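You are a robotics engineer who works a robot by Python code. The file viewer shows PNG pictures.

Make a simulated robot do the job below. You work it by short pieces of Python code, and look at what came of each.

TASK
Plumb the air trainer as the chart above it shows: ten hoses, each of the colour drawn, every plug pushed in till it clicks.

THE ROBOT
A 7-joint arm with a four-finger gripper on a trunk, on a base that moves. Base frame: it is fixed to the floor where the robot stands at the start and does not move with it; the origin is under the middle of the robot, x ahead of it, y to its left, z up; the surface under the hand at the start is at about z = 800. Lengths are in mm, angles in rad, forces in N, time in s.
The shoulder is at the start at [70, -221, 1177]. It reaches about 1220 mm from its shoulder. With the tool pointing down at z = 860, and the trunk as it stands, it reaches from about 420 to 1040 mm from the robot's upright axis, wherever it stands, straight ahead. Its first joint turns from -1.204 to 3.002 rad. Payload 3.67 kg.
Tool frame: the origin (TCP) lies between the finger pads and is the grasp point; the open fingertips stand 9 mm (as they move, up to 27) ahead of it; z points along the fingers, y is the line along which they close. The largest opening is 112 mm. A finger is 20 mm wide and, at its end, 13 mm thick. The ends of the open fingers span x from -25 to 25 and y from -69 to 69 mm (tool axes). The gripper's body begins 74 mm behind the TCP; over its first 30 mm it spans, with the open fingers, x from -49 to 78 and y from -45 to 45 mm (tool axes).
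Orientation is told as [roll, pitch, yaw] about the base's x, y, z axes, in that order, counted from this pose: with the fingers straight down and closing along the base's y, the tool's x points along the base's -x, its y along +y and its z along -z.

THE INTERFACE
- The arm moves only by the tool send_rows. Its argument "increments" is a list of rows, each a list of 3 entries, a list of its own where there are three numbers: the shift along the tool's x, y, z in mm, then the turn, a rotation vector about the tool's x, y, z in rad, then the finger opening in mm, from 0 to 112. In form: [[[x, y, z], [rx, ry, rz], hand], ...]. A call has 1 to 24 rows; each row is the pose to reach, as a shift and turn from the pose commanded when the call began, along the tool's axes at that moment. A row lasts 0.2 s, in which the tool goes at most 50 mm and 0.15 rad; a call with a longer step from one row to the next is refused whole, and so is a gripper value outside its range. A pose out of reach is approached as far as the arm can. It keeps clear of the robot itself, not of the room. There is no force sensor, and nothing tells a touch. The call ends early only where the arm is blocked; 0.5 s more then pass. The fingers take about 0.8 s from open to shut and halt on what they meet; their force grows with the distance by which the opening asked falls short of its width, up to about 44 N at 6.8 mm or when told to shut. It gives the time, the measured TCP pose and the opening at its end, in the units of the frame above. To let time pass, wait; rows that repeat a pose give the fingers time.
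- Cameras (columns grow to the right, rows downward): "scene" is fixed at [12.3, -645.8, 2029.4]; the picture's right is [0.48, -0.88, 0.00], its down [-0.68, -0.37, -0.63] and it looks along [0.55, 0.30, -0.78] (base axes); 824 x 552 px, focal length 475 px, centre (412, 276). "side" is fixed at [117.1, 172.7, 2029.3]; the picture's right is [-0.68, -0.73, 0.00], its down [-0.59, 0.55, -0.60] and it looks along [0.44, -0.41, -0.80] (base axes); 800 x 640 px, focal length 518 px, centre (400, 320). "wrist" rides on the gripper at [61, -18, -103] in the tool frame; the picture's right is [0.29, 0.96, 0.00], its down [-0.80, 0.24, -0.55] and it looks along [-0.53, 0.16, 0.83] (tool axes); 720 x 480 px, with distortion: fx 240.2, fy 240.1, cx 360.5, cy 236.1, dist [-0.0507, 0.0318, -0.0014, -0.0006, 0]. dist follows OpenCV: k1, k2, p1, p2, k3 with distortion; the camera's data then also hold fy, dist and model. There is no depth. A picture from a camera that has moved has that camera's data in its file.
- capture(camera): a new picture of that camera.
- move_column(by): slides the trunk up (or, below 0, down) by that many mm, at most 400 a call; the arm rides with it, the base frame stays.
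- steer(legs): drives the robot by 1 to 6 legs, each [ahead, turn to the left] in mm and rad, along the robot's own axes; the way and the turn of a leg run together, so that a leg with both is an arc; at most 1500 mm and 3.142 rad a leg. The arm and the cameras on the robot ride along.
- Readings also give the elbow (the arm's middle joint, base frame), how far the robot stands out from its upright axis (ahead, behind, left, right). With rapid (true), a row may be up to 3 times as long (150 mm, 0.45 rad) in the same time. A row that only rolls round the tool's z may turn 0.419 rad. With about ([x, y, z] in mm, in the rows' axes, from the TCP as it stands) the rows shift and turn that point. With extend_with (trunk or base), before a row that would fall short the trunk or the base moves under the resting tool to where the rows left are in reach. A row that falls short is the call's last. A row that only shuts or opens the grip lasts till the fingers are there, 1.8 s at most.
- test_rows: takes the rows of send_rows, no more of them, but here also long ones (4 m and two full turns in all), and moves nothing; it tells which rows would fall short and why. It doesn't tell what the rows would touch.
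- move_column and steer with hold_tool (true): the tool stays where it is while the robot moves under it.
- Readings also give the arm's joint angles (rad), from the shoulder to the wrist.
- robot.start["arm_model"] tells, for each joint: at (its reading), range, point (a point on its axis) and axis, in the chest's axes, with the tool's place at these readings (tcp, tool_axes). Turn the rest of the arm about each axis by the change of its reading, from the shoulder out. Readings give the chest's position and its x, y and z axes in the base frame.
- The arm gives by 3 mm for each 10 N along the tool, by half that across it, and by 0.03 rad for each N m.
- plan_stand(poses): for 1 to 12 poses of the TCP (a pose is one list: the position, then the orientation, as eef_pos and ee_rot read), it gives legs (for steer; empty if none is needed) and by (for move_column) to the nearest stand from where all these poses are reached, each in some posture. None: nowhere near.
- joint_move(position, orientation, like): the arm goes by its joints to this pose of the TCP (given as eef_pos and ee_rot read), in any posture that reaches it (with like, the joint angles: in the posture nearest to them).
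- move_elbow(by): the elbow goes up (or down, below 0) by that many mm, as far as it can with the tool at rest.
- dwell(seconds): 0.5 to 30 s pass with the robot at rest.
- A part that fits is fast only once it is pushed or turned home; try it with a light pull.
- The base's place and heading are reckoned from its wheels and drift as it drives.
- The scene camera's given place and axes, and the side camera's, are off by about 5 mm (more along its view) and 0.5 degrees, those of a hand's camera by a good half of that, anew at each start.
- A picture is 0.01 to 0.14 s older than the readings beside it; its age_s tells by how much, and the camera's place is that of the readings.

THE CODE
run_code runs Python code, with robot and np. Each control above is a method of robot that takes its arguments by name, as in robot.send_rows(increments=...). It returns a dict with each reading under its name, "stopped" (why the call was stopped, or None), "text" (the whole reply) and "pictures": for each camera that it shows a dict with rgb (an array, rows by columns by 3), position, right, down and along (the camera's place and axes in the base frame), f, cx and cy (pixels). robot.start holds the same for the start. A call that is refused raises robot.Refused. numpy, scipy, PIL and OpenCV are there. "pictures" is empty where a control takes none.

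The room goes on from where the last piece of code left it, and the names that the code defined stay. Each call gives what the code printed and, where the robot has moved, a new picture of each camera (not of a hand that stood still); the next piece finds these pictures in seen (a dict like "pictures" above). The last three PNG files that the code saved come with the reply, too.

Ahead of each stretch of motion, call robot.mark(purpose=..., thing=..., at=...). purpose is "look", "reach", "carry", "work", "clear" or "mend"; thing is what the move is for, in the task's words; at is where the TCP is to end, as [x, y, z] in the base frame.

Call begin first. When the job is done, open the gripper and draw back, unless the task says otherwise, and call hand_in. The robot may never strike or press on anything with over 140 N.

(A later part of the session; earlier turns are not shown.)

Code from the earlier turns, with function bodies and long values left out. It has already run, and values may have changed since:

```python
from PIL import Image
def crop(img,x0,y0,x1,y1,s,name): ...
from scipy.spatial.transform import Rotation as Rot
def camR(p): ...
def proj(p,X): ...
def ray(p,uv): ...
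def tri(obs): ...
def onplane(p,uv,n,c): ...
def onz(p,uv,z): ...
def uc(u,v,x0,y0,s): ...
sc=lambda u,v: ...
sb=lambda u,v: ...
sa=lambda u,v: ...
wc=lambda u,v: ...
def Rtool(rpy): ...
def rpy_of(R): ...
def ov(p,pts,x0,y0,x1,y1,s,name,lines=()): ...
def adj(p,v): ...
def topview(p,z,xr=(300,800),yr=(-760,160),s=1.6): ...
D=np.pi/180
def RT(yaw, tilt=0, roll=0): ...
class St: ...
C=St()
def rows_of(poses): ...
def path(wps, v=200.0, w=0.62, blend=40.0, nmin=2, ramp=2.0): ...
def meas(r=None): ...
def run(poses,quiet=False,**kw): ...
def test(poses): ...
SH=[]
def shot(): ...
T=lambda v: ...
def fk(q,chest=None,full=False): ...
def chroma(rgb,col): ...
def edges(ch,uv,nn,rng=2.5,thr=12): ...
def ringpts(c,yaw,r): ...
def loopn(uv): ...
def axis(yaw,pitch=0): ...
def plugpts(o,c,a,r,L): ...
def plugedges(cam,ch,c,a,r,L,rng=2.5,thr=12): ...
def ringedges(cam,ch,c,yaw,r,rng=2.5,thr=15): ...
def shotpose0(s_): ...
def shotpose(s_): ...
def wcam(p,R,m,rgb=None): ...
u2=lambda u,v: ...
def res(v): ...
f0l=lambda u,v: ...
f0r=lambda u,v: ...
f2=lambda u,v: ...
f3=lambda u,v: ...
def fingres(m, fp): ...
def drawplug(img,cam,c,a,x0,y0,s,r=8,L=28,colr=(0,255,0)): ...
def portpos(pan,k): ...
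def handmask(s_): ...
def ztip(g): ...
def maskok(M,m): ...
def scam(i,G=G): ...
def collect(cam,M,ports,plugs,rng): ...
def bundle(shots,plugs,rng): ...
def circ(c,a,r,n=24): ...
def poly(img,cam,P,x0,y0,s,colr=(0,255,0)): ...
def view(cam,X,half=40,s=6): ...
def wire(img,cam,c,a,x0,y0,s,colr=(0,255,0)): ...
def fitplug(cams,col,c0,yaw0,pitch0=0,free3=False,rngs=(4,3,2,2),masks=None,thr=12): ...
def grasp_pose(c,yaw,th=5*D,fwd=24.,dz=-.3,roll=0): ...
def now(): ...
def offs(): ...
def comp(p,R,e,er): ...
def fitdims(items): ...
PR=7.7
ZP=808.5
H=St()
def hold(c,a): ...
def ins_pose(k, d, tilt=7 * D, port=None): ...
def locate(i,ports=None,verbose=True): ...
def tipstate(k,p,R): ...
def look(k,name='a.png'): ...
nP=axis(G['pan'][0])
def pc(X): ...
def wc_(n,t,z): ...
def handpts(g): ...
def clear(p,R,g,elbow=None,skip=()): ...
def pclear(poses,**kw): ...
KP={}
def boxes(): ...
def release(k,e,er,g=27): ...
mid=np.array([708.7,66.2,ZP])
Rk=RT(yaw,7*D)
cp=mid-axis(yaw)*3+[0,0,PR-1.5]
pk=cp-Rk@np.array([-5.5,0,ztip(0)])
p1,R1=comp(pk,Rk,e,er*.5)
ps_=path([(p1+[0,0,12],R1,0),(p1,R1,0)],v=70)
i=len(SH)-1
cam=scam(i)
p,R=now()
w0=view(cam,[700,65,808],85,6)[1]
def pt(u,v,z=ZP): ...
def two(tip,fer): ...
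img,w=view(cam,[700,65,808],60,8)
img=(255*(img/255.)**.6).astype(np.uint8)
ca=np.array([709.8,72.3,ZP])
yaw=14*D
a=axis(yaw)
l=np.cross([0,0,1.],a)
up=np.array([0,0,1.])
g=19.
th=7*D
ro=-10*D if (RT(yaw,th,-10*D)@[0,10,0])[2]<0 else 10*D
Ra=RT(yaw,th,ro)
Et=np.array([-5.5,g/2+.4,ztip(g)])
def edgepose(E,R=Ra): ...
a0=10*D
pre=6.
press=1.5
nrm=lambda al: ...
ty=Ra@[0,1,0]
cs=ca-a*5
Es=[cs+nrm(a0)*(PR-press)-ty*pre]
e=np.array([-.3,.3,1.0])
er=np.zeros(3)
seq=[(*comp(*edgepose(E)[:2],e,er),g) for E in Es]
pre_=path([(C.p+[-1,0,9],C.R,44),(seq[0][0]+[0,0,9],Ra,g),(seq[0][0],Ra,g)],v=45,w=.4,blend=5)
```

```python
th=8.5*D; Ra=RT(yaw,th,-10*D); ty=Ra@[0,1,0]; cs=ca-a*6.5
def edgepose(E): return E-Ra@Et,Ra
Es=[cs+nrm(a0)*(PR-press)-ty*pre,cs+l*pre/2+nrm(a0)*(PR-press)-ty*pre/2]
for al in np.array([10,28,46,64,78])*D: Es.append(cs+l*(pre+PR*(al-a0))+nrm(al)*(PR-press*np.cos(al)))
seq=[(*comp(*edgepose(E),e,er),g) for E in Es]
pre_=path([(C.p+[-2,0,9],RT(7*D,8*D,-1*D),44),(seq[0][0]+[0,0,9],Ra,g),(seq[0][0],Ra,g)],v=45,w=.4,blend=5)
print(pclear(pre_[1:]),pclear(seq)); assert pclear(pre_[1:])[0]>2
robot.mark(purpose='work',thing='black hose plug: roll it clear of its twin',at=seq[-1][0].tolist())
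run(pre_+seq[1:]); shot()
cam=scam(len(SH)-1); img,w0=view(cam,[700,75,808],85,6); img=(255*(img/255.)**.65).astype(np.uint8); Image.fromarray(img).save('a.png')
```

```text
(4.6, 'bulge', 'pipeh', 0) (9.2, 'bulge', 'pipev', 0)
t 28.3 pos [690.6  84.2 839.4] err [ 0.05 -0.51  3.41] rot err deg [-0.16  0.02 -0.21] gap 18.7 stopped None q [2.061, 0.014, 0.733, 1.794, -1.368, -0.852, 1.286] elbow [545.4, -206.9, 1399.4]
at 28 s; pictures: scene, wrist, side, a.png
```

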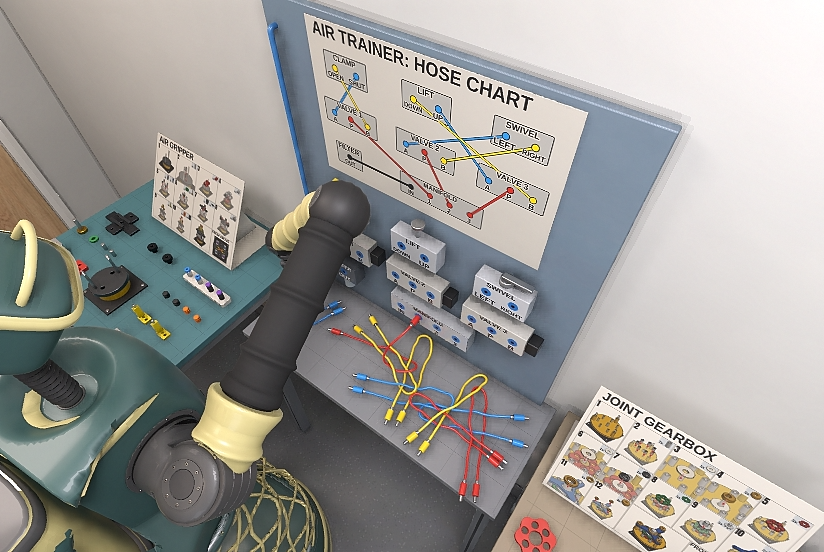

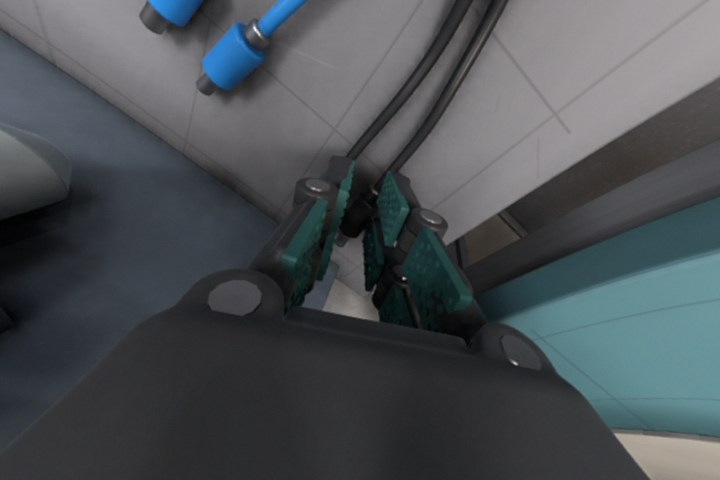

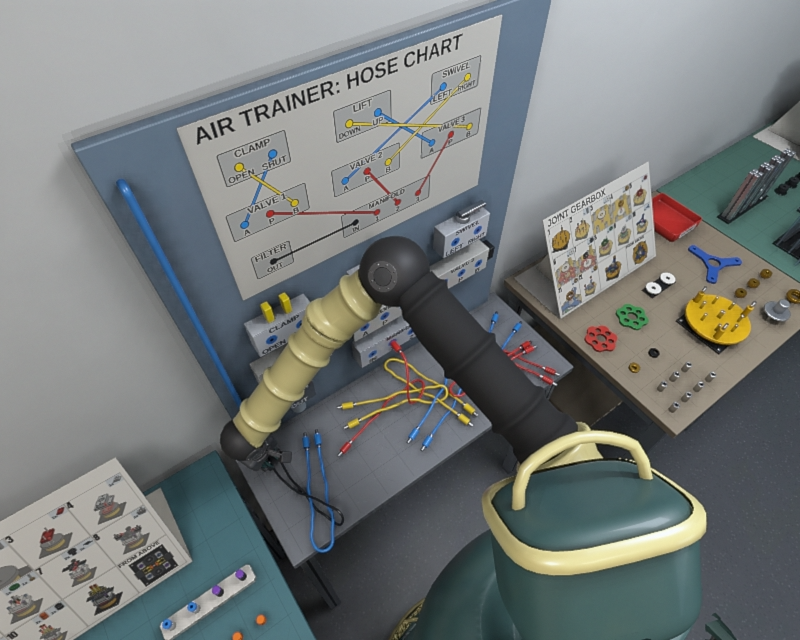

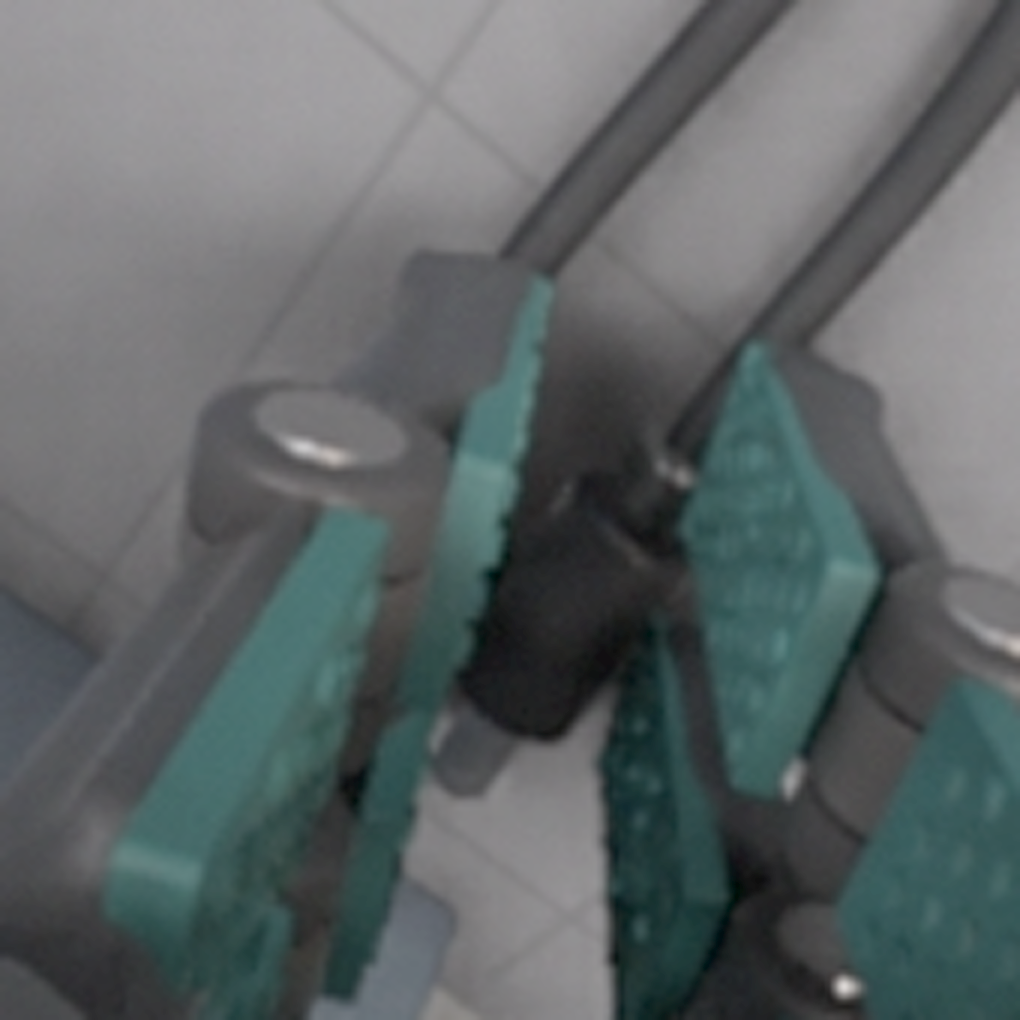

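```python
p,R=now()
ca,ya=two(pt(465,772),pt(683,455)); print(ca,ya/D,R.T@(ca-p))
for uv in((760,345),(870,190),(1000,25),(530,265),(630,130),(750,5)): print(uv,pt(*uv,z=806),pt(*uv,z=804))
for x in(24.6,5.5,-5.5,-24.6): print(x,p+R@[x,-9.8,ztip(19)],p+R@[x,9.8,ztip(19)],p+R@[x,-22.5,ztip(19)])
img,w=view(cam,ca,60,8); img=(255*(img/255.)**.55).astype(np.uint8); wire(img,cam,ca,axis(ya),*w); wire(img,cam,KP['Kb'][0],axis(KP['Kb'][1]),*w,colr=(255,0,0)); Image.fromarray(img).save('a.png')
crop(seen['side']['rgb'],230,420,360,560,8,'b.png')
```

```text
[705.84  86.03 808.5 ] 1.9186737982310016 [-9.99  3.11 33.57]
(760, 345) [670.68  85.26 806.  ] [671.5   85.54 804.  ]
(870, 190) [653.23  84.91 806.  ] [653.79  85.18 804.  ]
(1000, 25) [636.76  85.44 806.  ] [637.06  85.71 804.  ]
(530, 265) [677.  63. 806.] [677.93  62.93 804.  ]
(630, 130) [661.02  64.51 806.  ] [661.7   64.46 804.  ]
(750, 5) [646.76  67.64 806.  ] [647.22  67.64 804.  ]
24.6 [674.59  65.59 812.43] [670.    84.32 808.95] [677.57  53.45 814.68]
5.5 [692.82  70.58 815.2 ] [688.22  89.31 811.72] [695.8   58.44 817.45]
-5.5 [703.32  73.45 816.8 ] [698.72  92.18 813.32] [706.29  61.31 819.05]
-24.6 [721.54  78.43 819.57] [716.95  97.17 816.09] [724.52  66.3  821.82]
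at 28 s; pictures: a.png, b.png
```

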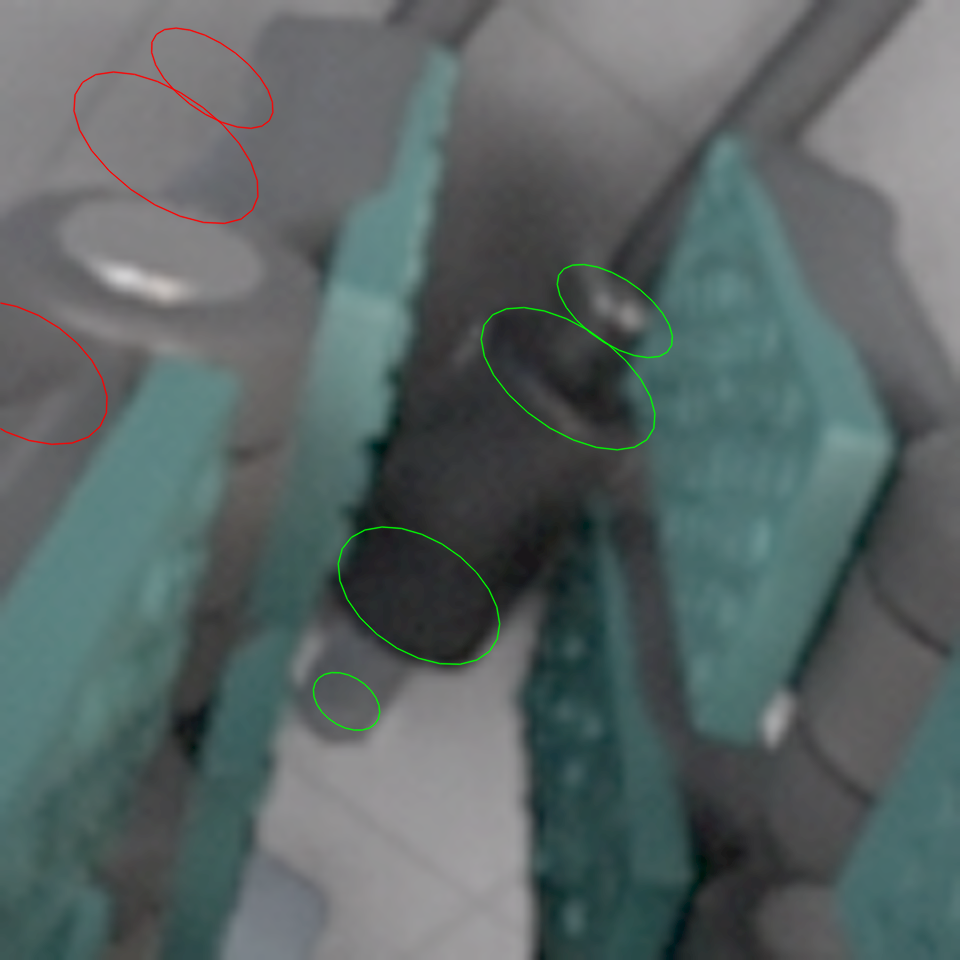

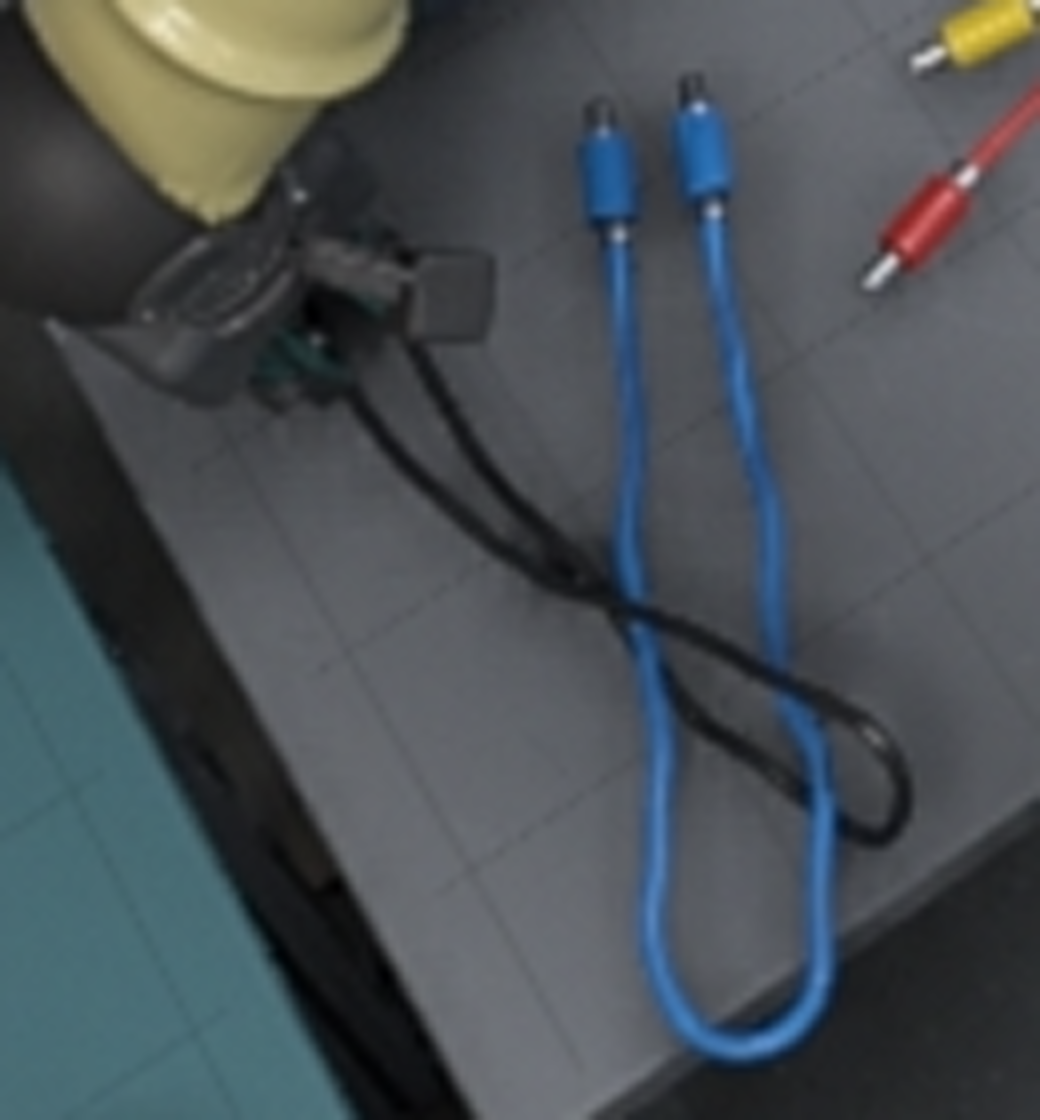

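```python
yaw=2*D; a=axis(yaw); l=np.cross([0,0,1.],a); cs=ca-a*7; a1=52*D
def ep(E,R,g): return (*comp(E-R@np.array([-5.5,g/2+.4,ztip(g)]),R,np.array([0,0,1.0]),np.zeros(3)),g)
seq=[ep(cs+nrm(a1)*(PR-1.5),RT(8*D,8*D,-8*D),19),ep(cs+nrm(a1)*(PR-1.5),RT(2*D,7*D,-5*D),18.5),
     ep(cs+l*PR*(14*D)+nrm(66*D)*(PR-.8),RT(2*D,6.5*D,-2*D),17.5),ep(cs+l*PR*(28*D)+nrm(80*D)*(PR-.2),RT(2*D,6*D,0),17.5)]
E=cs+l*PR*(28*D)+nrm(80*D)*PR
for dl,yw in((5,3),(12,5),(19,7),(24,8)): seq.append(ep(E+l*dl-a*dl*.15,RT(yw*D,6*D),17.5))
print(C.p,[q[0].round(1).tolist() for q in seq],pclear(seq)); assert pclear(seq)[0]>2
seq=[(p_,R_,19 if j<2 else 16) for j,(p_,R_,g_) in enumerate(seq)]
robot.mark(purpose='work',thing='black hose plug: shift it clear of its twin',at=seq[-1][0].tolist())
run(seq); shot()
cam=scam(len(SH)-1); img,w0=view(cam,[695,100,808],85,6); img=(255*(img/255.)**.65).astype(np.uint8); Image.fromarray(img).save('a.png')
```

```text
[690.55  84.71 835.99] [[690.5, 83.2, 838.2], [690.2, 83.0, 837.9], [690.4, 85.4, 836.5], [690.5, 87.5, 834.7], [689.8, 92.5, 834.8], [688.8, 99.2, 834.8], [687.9, 105.9, 834.8], [687.1, 110.8, 834.8]] (9.4, 'bulge', 'pipeh', 3)
t 30.5 pos [686.  109.2 840.2] err [-1.11 -1.58  5.43] rot err deg [-0.19 -0.27 -0.29] gap 16.0 stopped None q [2.014, 0.077, 0.791, 1.777, -1.302, -0.787, 1.316] elbow [550.0, -236.1, 1378.2]
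at 31 s; pictures: scene, wrist, side, a.png
```

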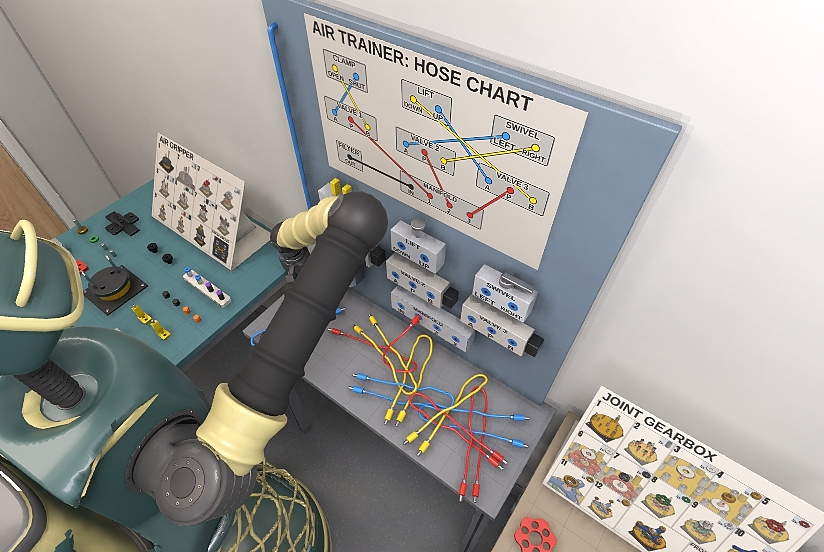

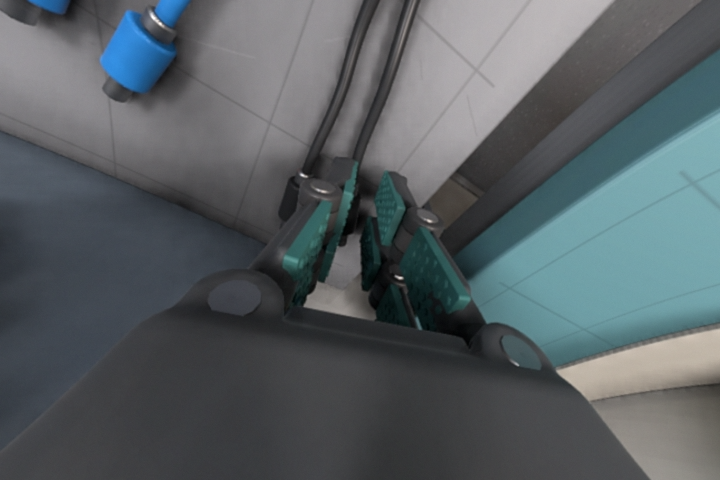

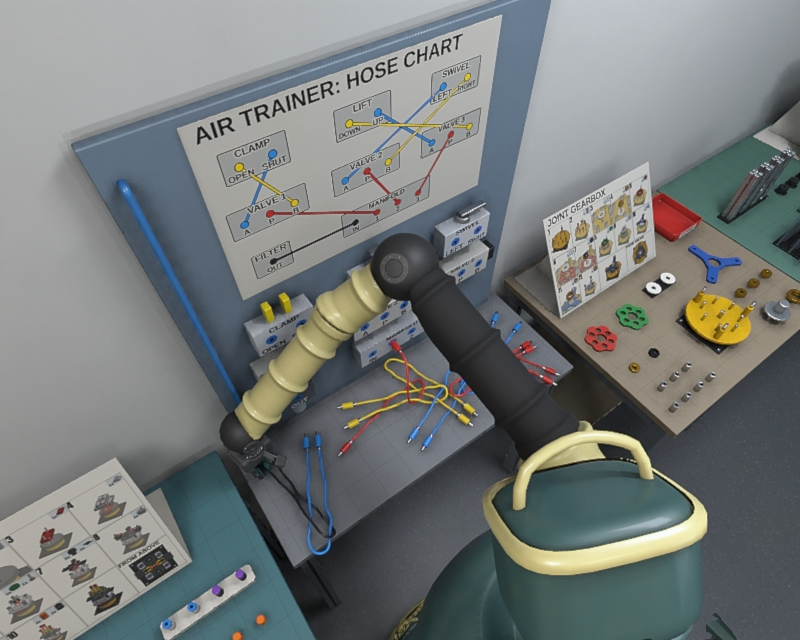

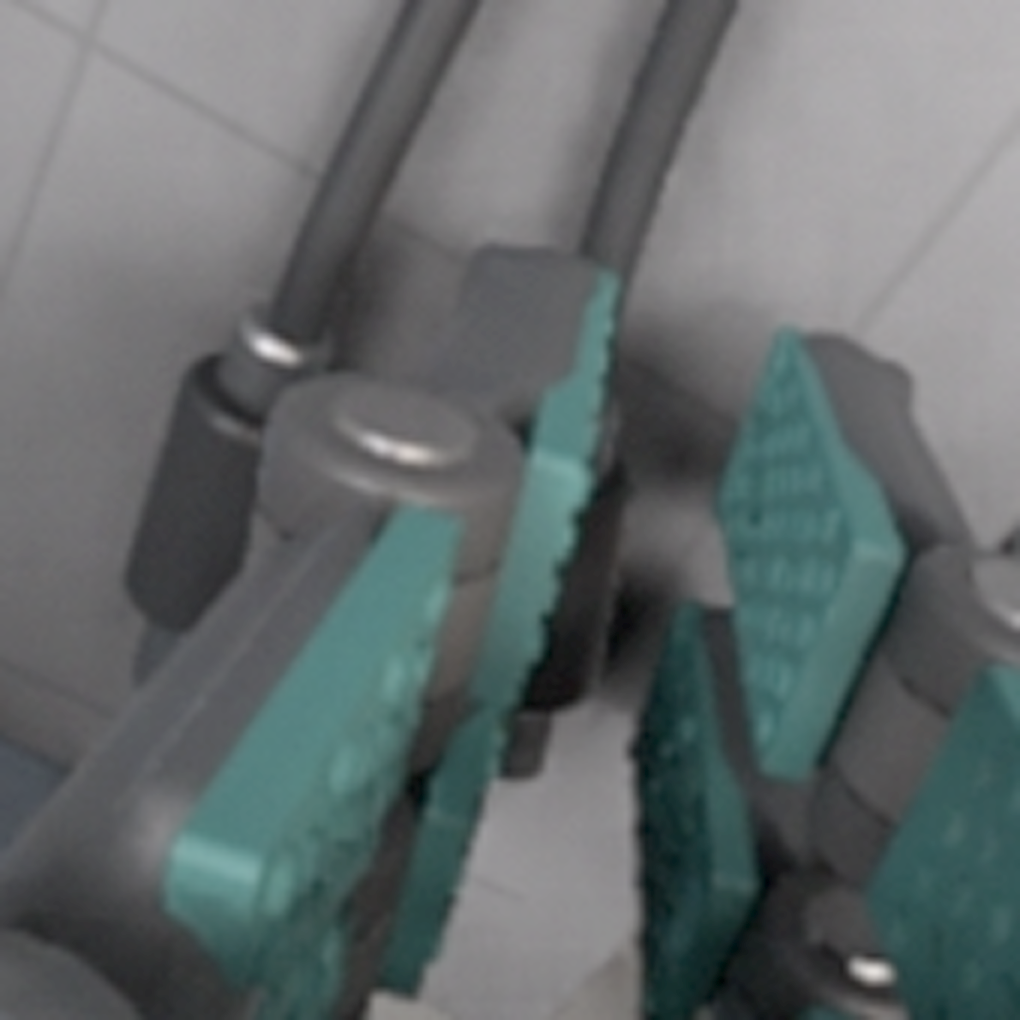

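```python
p,R=now(); i=len(SH)-1; M=handmask(SH[i])
ca,ya=two(pt(520,760),pt(583,415)); cb,yb=two(pt(150,668),pt(287,335))
print(ca,ya/D,R.T@(ca-p)); print(cb,yb/D,R.T@(cb-p))
for uv in((620,240),(660,110),(700,5),(320,260),(380,120),(440,5)): print(uv,pt(*uv,z=806),R.T@(pt(*uv,z=806)-p))
for x in(24.6,5.5,-5.5,-24.6): print(x,p+R@[x,-8.4,ztip(16)],p+R@[x,8.4,ztip(16)],p+R@[x,-21,ztip(16)])
img,w=view(cam,(ca+cb)/2,60,8); img=(255*(img/255.)**.55).astype(np.uint8); wire(img,cam,ca,axis(ya),*w); wire(img,cam,cb,axis(yb),*w,colr=(255,0,0)); Image.fromarray(img).save('a.png')
crop(seen['side']['rgb'],220,420,360,570,8,'b.png')
```

```text
[700.01 106.12 808.5 ] 13.72671385224901 [-9.79 -5.05 33.13]
[705.2  70.9 808.5] -4.090011508727616 [-10.16 -40.64  33.33]
(620, 240) [664.29  97.89 806.  ] [26.77 -8.35 31.65]
(660, 110) [652.09  96.32 806.  ] [38.99 -8.26 30.31]
(700, 5) [642.87  95.76 806.  ] [48.15 -7.57 29.3 ]
(320, 260) [678.16  72.87 806.  ] [ 16.49 -35.02  32.89]
(380, 120) [663.42  74.03 806.  ] [ 30.84 -31.88  31.31]
(440, 5) [652.17  75.71 806.  ] [ 41.7  -28.69  30.1 ]
24.6 [665.88  98.08 811.29] [663.6  114.73 811.22] [667.58  85.6  811.35]
5.5 [684.69 100.66 813.38] [682.41 117.31 813.31] [686.39  88.18 813.43]
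-5.5 [695.52 102.15 814.58] [693.25 118.79 814.5 ] [697.22  89.66 814.63]
-24.6 [714.33 104.73 816.66] [712.06 121.37 816.59] [716.03  92.24 816.71]
at 31 s; pictures: a.png, b.png
```

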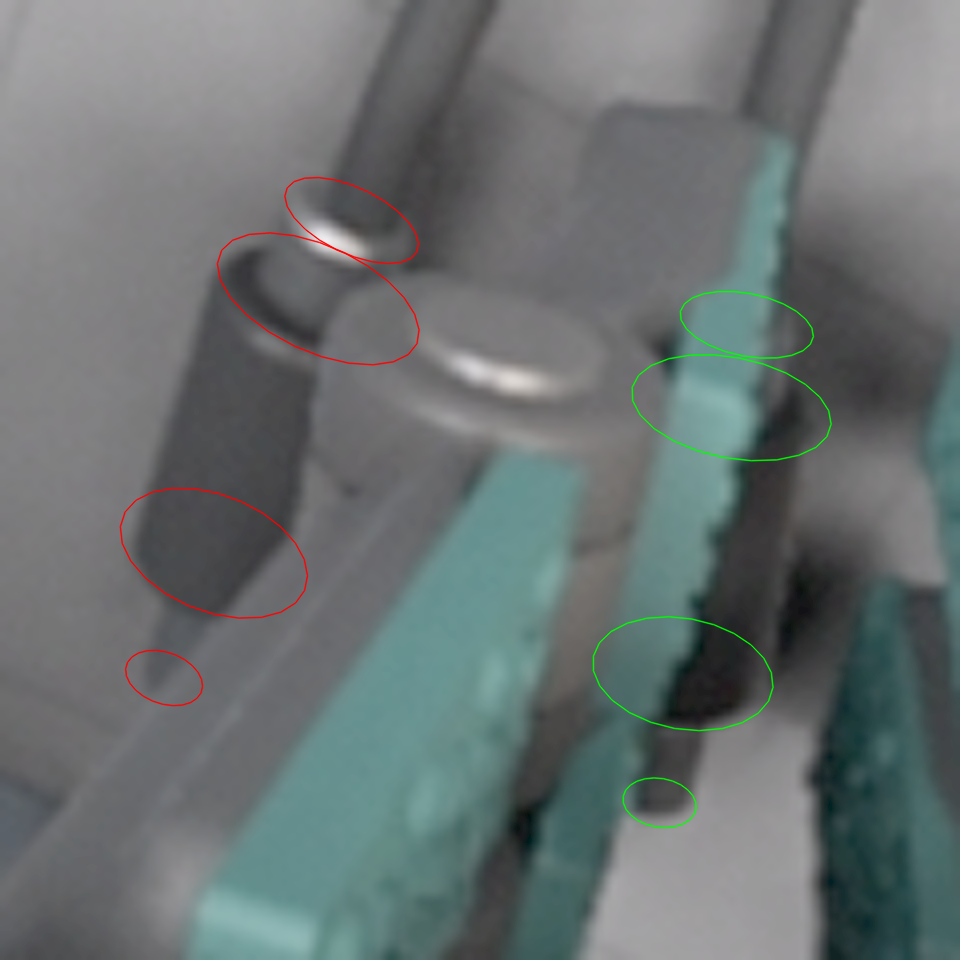

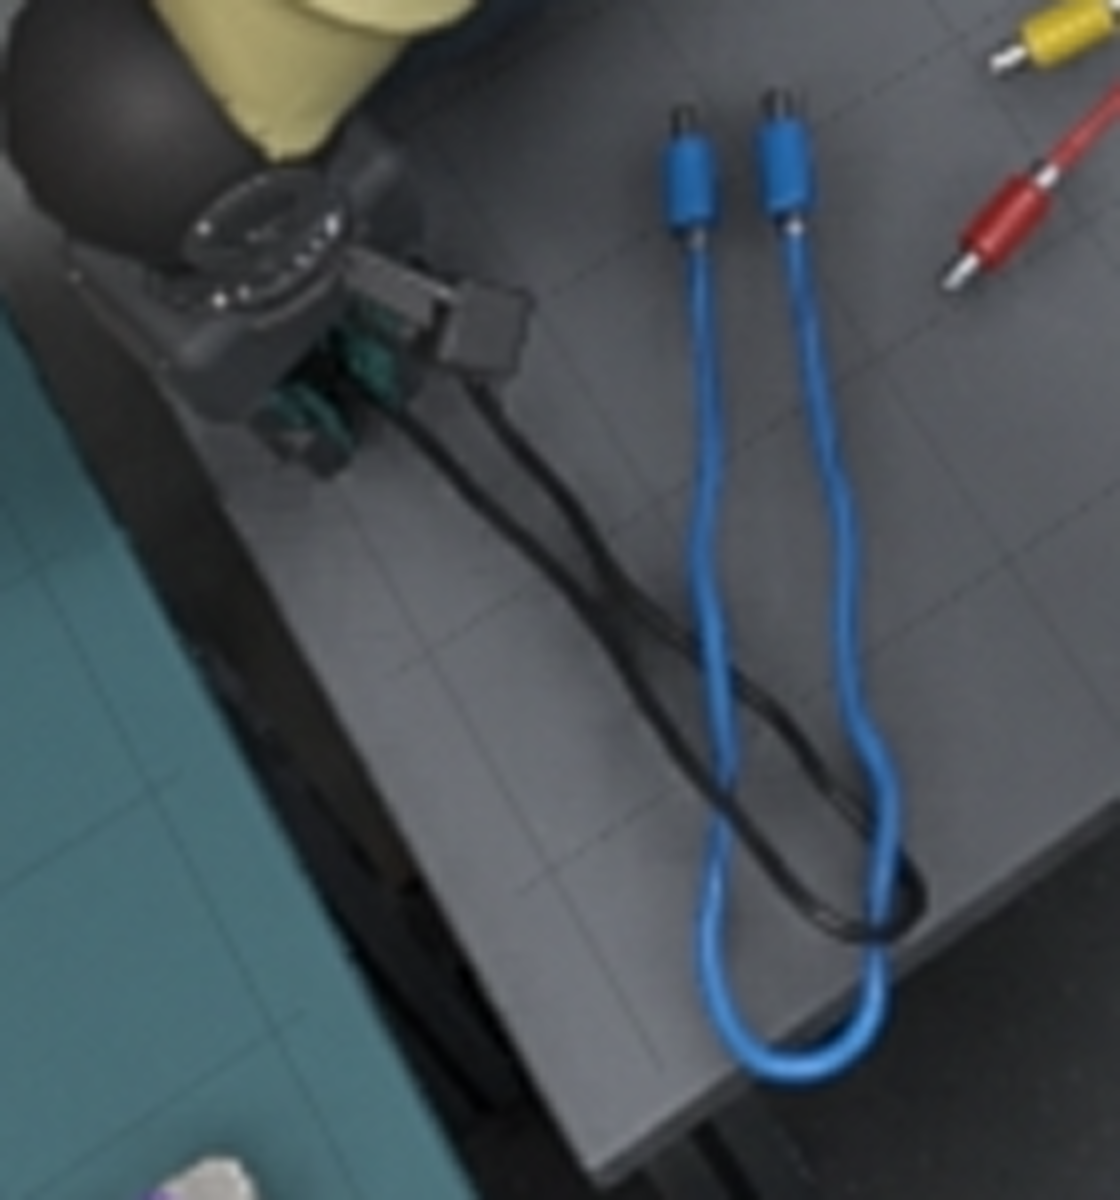

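```python
ca=np.array([700.2,104.7,ZP]); yg=5*D
gp,gR=grasp_pose(ca+[0,-1,0],yg); print(gp,clear(gp,gR,20))
robot.mark(purpose='reach',thing='black hose plug',at=gp.tolist())
run([(C.p+[0,-1,7],C.R,16),(C.p+[-2,-2,13],RT(7*D,5.5*D),20),((C.p+gp)/2*[1,1,0]+[-1,-1,850],gR,21),(gp*[1,1,0]+[0,0,849],gR,21)]); shot()
p,R=now(); cam=scam(len(SH)-1); img,w0=view(cam,[690,95,808],70,7); img=(255*(img/255.)**.65).astype(np.uint8); Image.fromarray(img).save('a.png')
```

```text
[674.37 101.44 829.54] (25.6, 'bulge', 'pipeh')
t 31.7 pos [674.6 100.  848.3] err [ 0.23 -1.44 -0.7 ] rot err deg [ 0.3  -0.19  0.12] gap 20.4 stopped None q [2.039, 0.096, 0.787, 1.812, -1.276, -0.782, 1.351] elbow [548.7, -245.1, 1387.4]
at 32 s; pictures: scene, wrist, side, a.png
```

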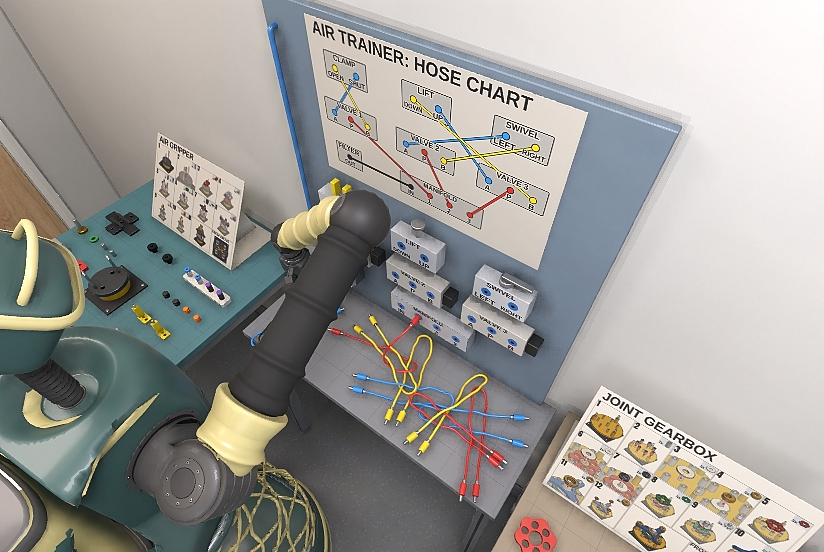

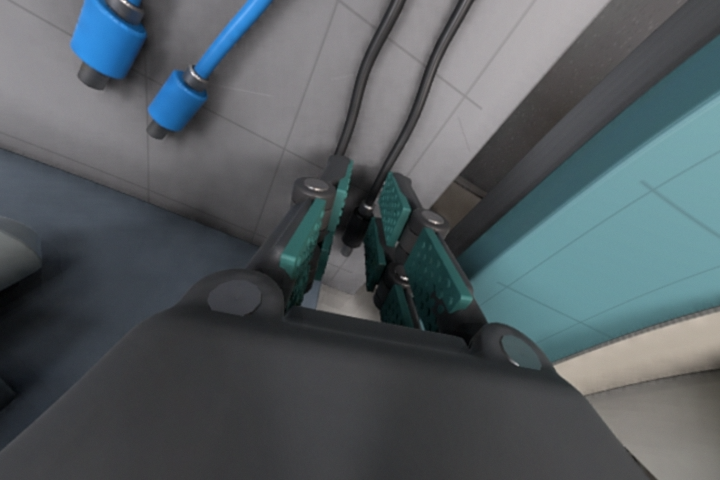

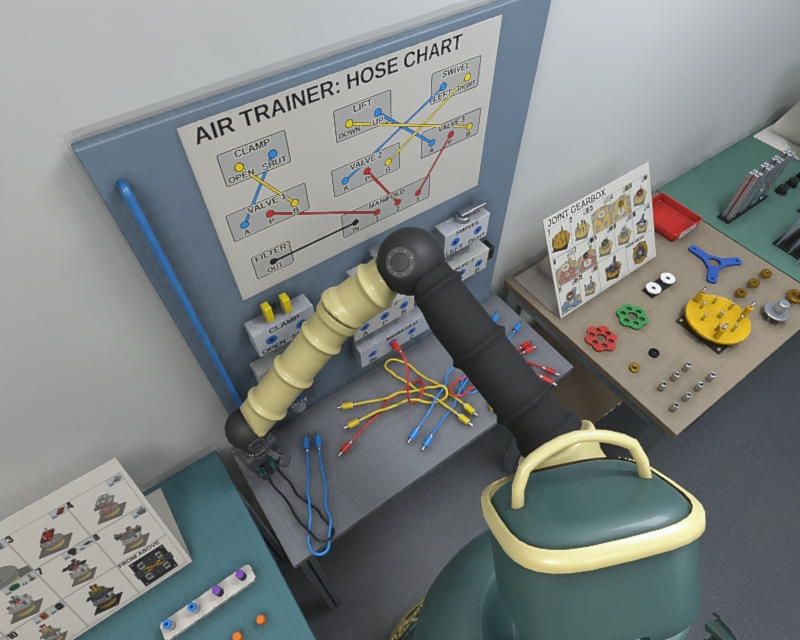

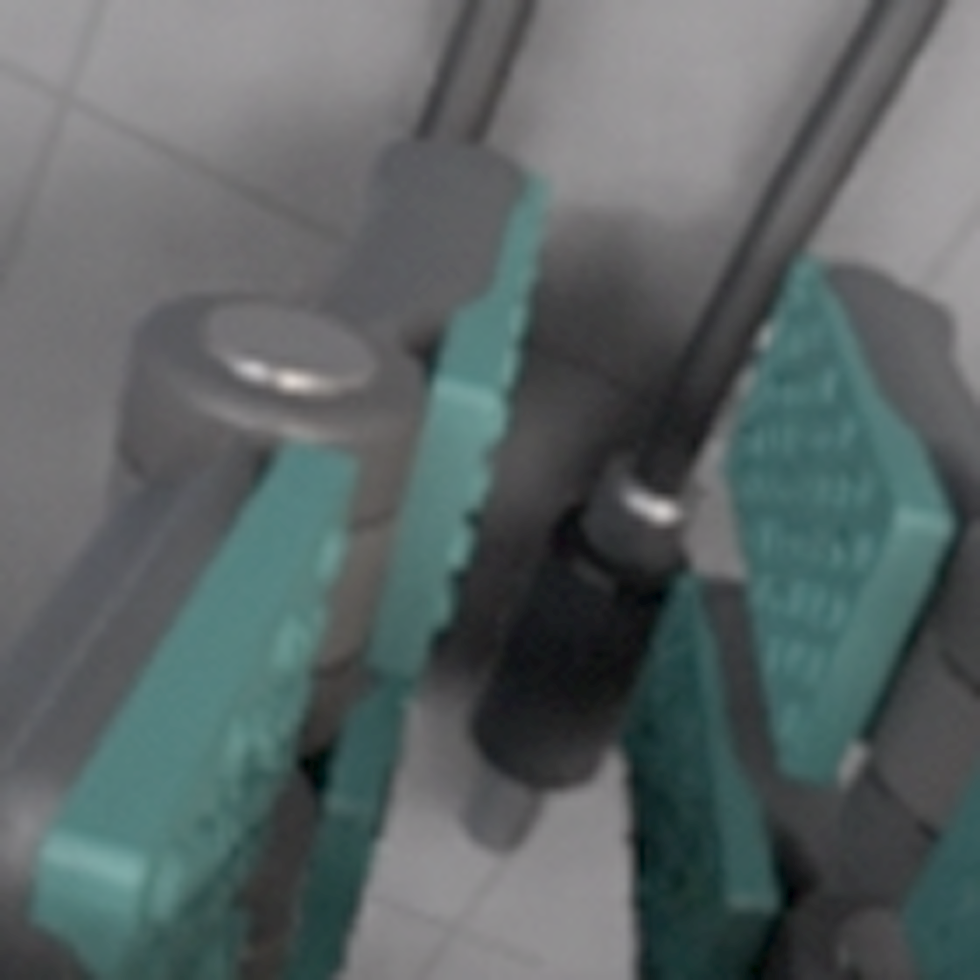

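```python
i=len(SH)-1; M=handmask(SH[i])
ca,ya=two(pt(498,822),pt(650,478)); print(ca,ya/D)
ca,ya,_=fitplug([cam],'K',ca,ya,rngs=(1.5,1.5),thr=10)
for uv in((700,385),(790,220),(905,10),(452,125),(495,10)): print(uv,pt(*uv,z=805.5))
img,w=view(cam,ca,50,9); img=(255*(img/255.)**.55).astype(np.uint8); wire(img,cam,ca,axis(ya),*w); Image.fromarray(img).save('a.png')
```

```text
[701.92 108.58 808.5 ] 1.7282567832080888
plug [702.77 108.17 808.5 ] yaw 5.6 pitch 0.0 n [14] rms 0.38
(700, 385) [672.58 109.09 805.5 ]
(790, 220) [654.94 109.9  805.5 ]
(905, 10) [635.36 110.83 805.5 ]
(452, 125) [658.26  79.84 805.5 ]
(495, 10) [647.99  80.05 805.5 ]
at 32 s; pictures: a.png
```

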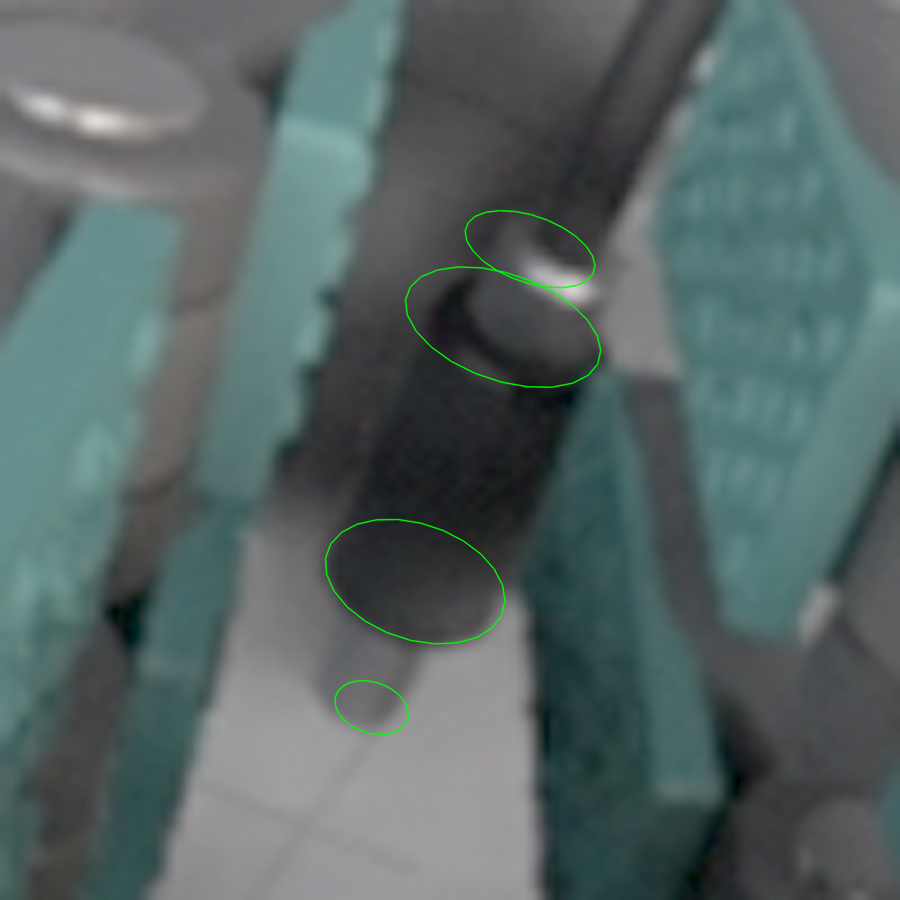

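```python
def grab(c,yaw,thing,g=21,fwd=24.,th=5*D,roll=0,side=0,via=18,minclear=2):
    gp,gR=grasp_pose(c,yaw,th,fwd,roll=roll); gp=gp+side*np.cross([0,0,1.],axis(yaw))
    e,er=offs(); e=np.r_[e[:2]*.5,1.3]; p1,R1=comp(gp,gR,e,er*.5)
    ps_=path([(p1+[0,0,via],R1,g),(p1,R1,g)],v=80,blend=10); cl=pclear(ps_); print('clearance',cl); assert cl[0]>minclear
    robot.mark(purpose='reach',thing=thing,at=gp.tolist())
    run(ps_,quiet=True); shot(); p,R=now(); d=p-gp; print('off target',d)
    return gp,gR,d
def close(c,yaw,fwd=24.,th=5*D,roll=0):
    gp,gR=grasp_pose(c,yaw,th,fwd,roll=roll); e,er=offs(); e[2]=min(e[2],2.2); p1,R1=comp(gp,gR,e,er)
    run([(p1,R1,C.g-3.5),(p1,R1,6)]); shot(); p,R=now(); print('off target',p-gp); hold(c,axis(yaw))
def hview(name='a.png',s=8,gam=.65):
    cam=scam(len(SH)-1); p,R=now(); img,w=view(cam,p+R@(H.c+H.a*4),55,s); img=(255*(img/255.)**gam).astype(np.uint8); i2=img.copy(); wire(img,cam,p+R@H.c,R@H.a,*w)
    o=np.hstack([i2[:,150:730],img[:,150:730]])
    if name: Image.fromarray(o).save(name)
    return o
ca=np.array([702.7,108.5,ZP]); ya=1*D
gp,gR,d=grab(ca,ya,'black hose plug',side=.6,via=16)
if d[2]<2.6: close(ca,ya); hview()
```

```text
clearance (26.0, 'bulge', 'pipev', 0)
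off target [ 0.81 -0.58 -0.06]
t 33.3 pos [676.1 108.1 828.7] err [ 0.78 -1.14  0.4 ] rot err deg [-0.04 -0.2  -0.13] gap 15.7 stopped None q [2.018, 0.063, 0.773, 1.789, -1.285, -0.771, 1.438] elbow [549.0, -231.2, 1378.1]
off target [ 0.12  0.07 -0.13]
held [-23.77   0.    23.21] 5.3033506428783
at 33 s; pictures: scene, wrist, side, a.png
```

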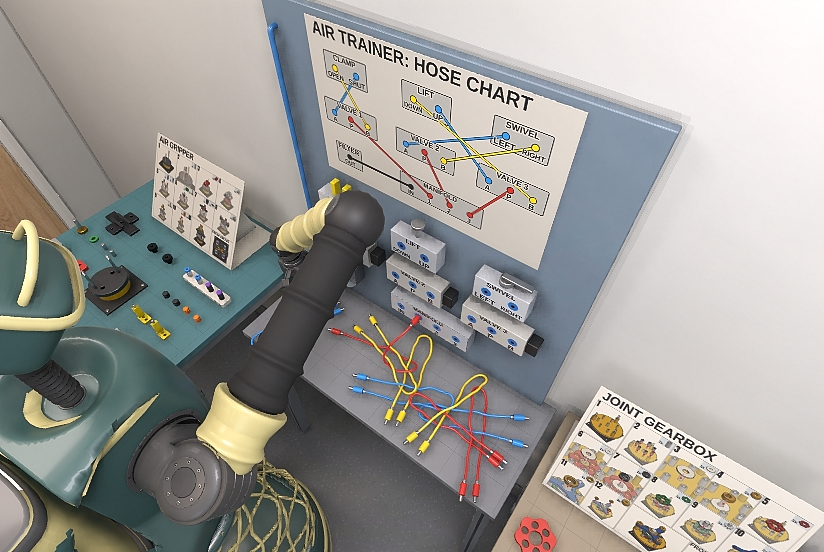

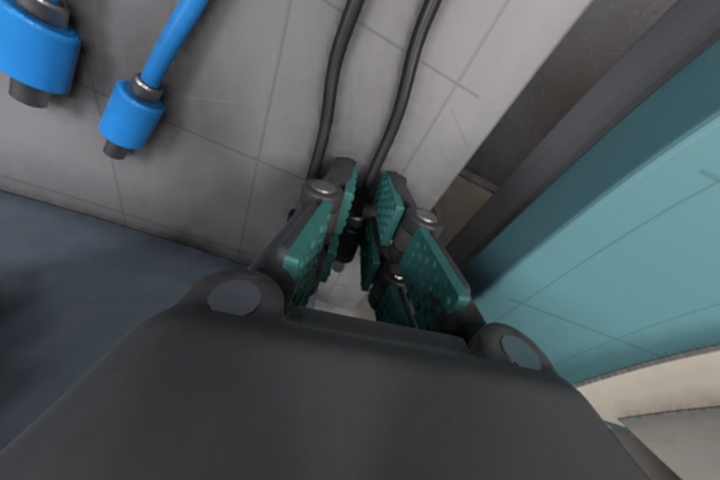

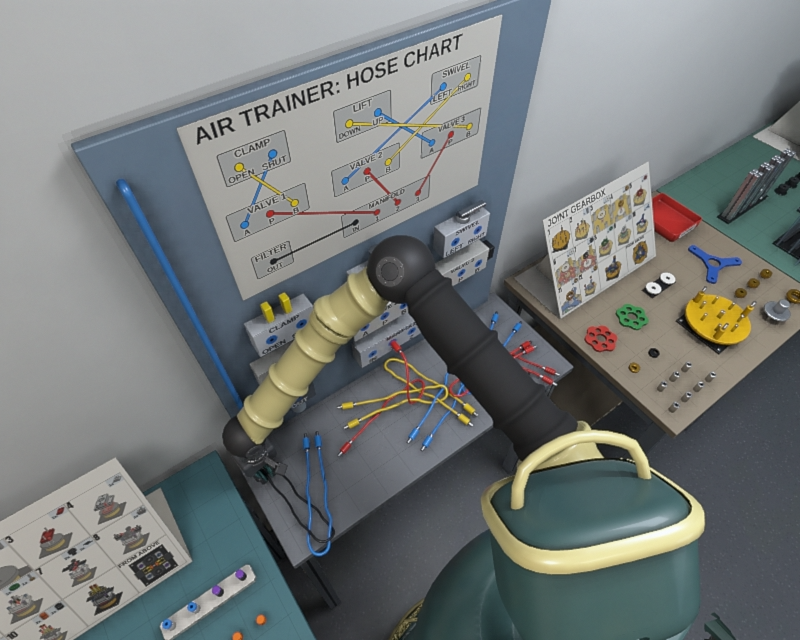

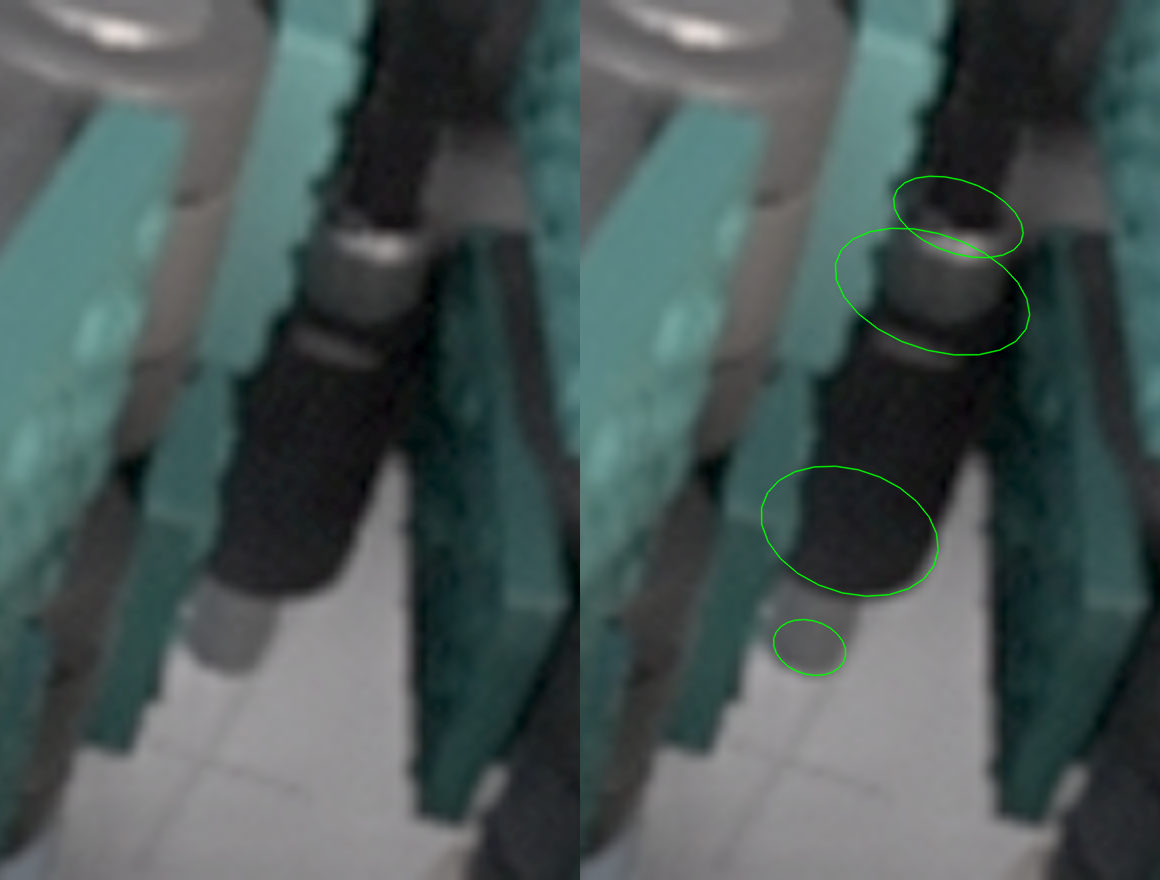

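```python
def carry(k,via,thing,v=170,tilt=7*D,d=-12,app=45,minclear=4):
    p,R=ins_pose(k,d,tilt)
    wps=[(q,Rq if Rq is not None else R,6) for q,Rq in via]+[(p-nP*app+[0,0,5],R,6),(p,R,6)]
    ps_=path(wps,v=v); cl=pclear(ps_); print(len(ps_),'clearance',cl); assert cl[0]>minclear
    robot.mark(purpose='carry',thing=thing,at=p.tolist())
    run(ps_); shot(); p,R=locate(len(SH)-1); tipstate(k,p,R); look(k)
    H.e=p-C.p; H.er=Rot.from_matrix(R@C.R.T).as_rotvec(); H.tilt=tilt
carry('IN',[(C.p+[-12,-2,60],C.R),(wc_(-135,260,975),RT(-8*D,6*D)),(wc_(-125,110,990),None)],'black hose plug to MANIFOLD IN')
```

```text
17 clearance (29.4, 'bulge', 'pipeh', 0)
t 37.3 pos [ 613.  -241.4  966.5] err [-0.09  0.51 -1.14] rot err deg [-0.05  0.07  0.1 ] gap 15.7 stopped None q [2.459, 0.702, 0.476, 2.206, -1.351, -0.86, 1.229] elbow [350.9, -545.3, 1473.1]
locate [ 0.42  0.97 -0.74] [-0.03  0.01 -0.04] bias -0.09 [('OUT', 28), ('IN', 13), ('M2', 28), ('M3', 28)] rms 0.17
tip vs IN depth -10.8 left 1.1 up -2.2 | axis left 0.0 up 1.6 deg
at 37 s; pictures: scene, wrist, side, a.png
```

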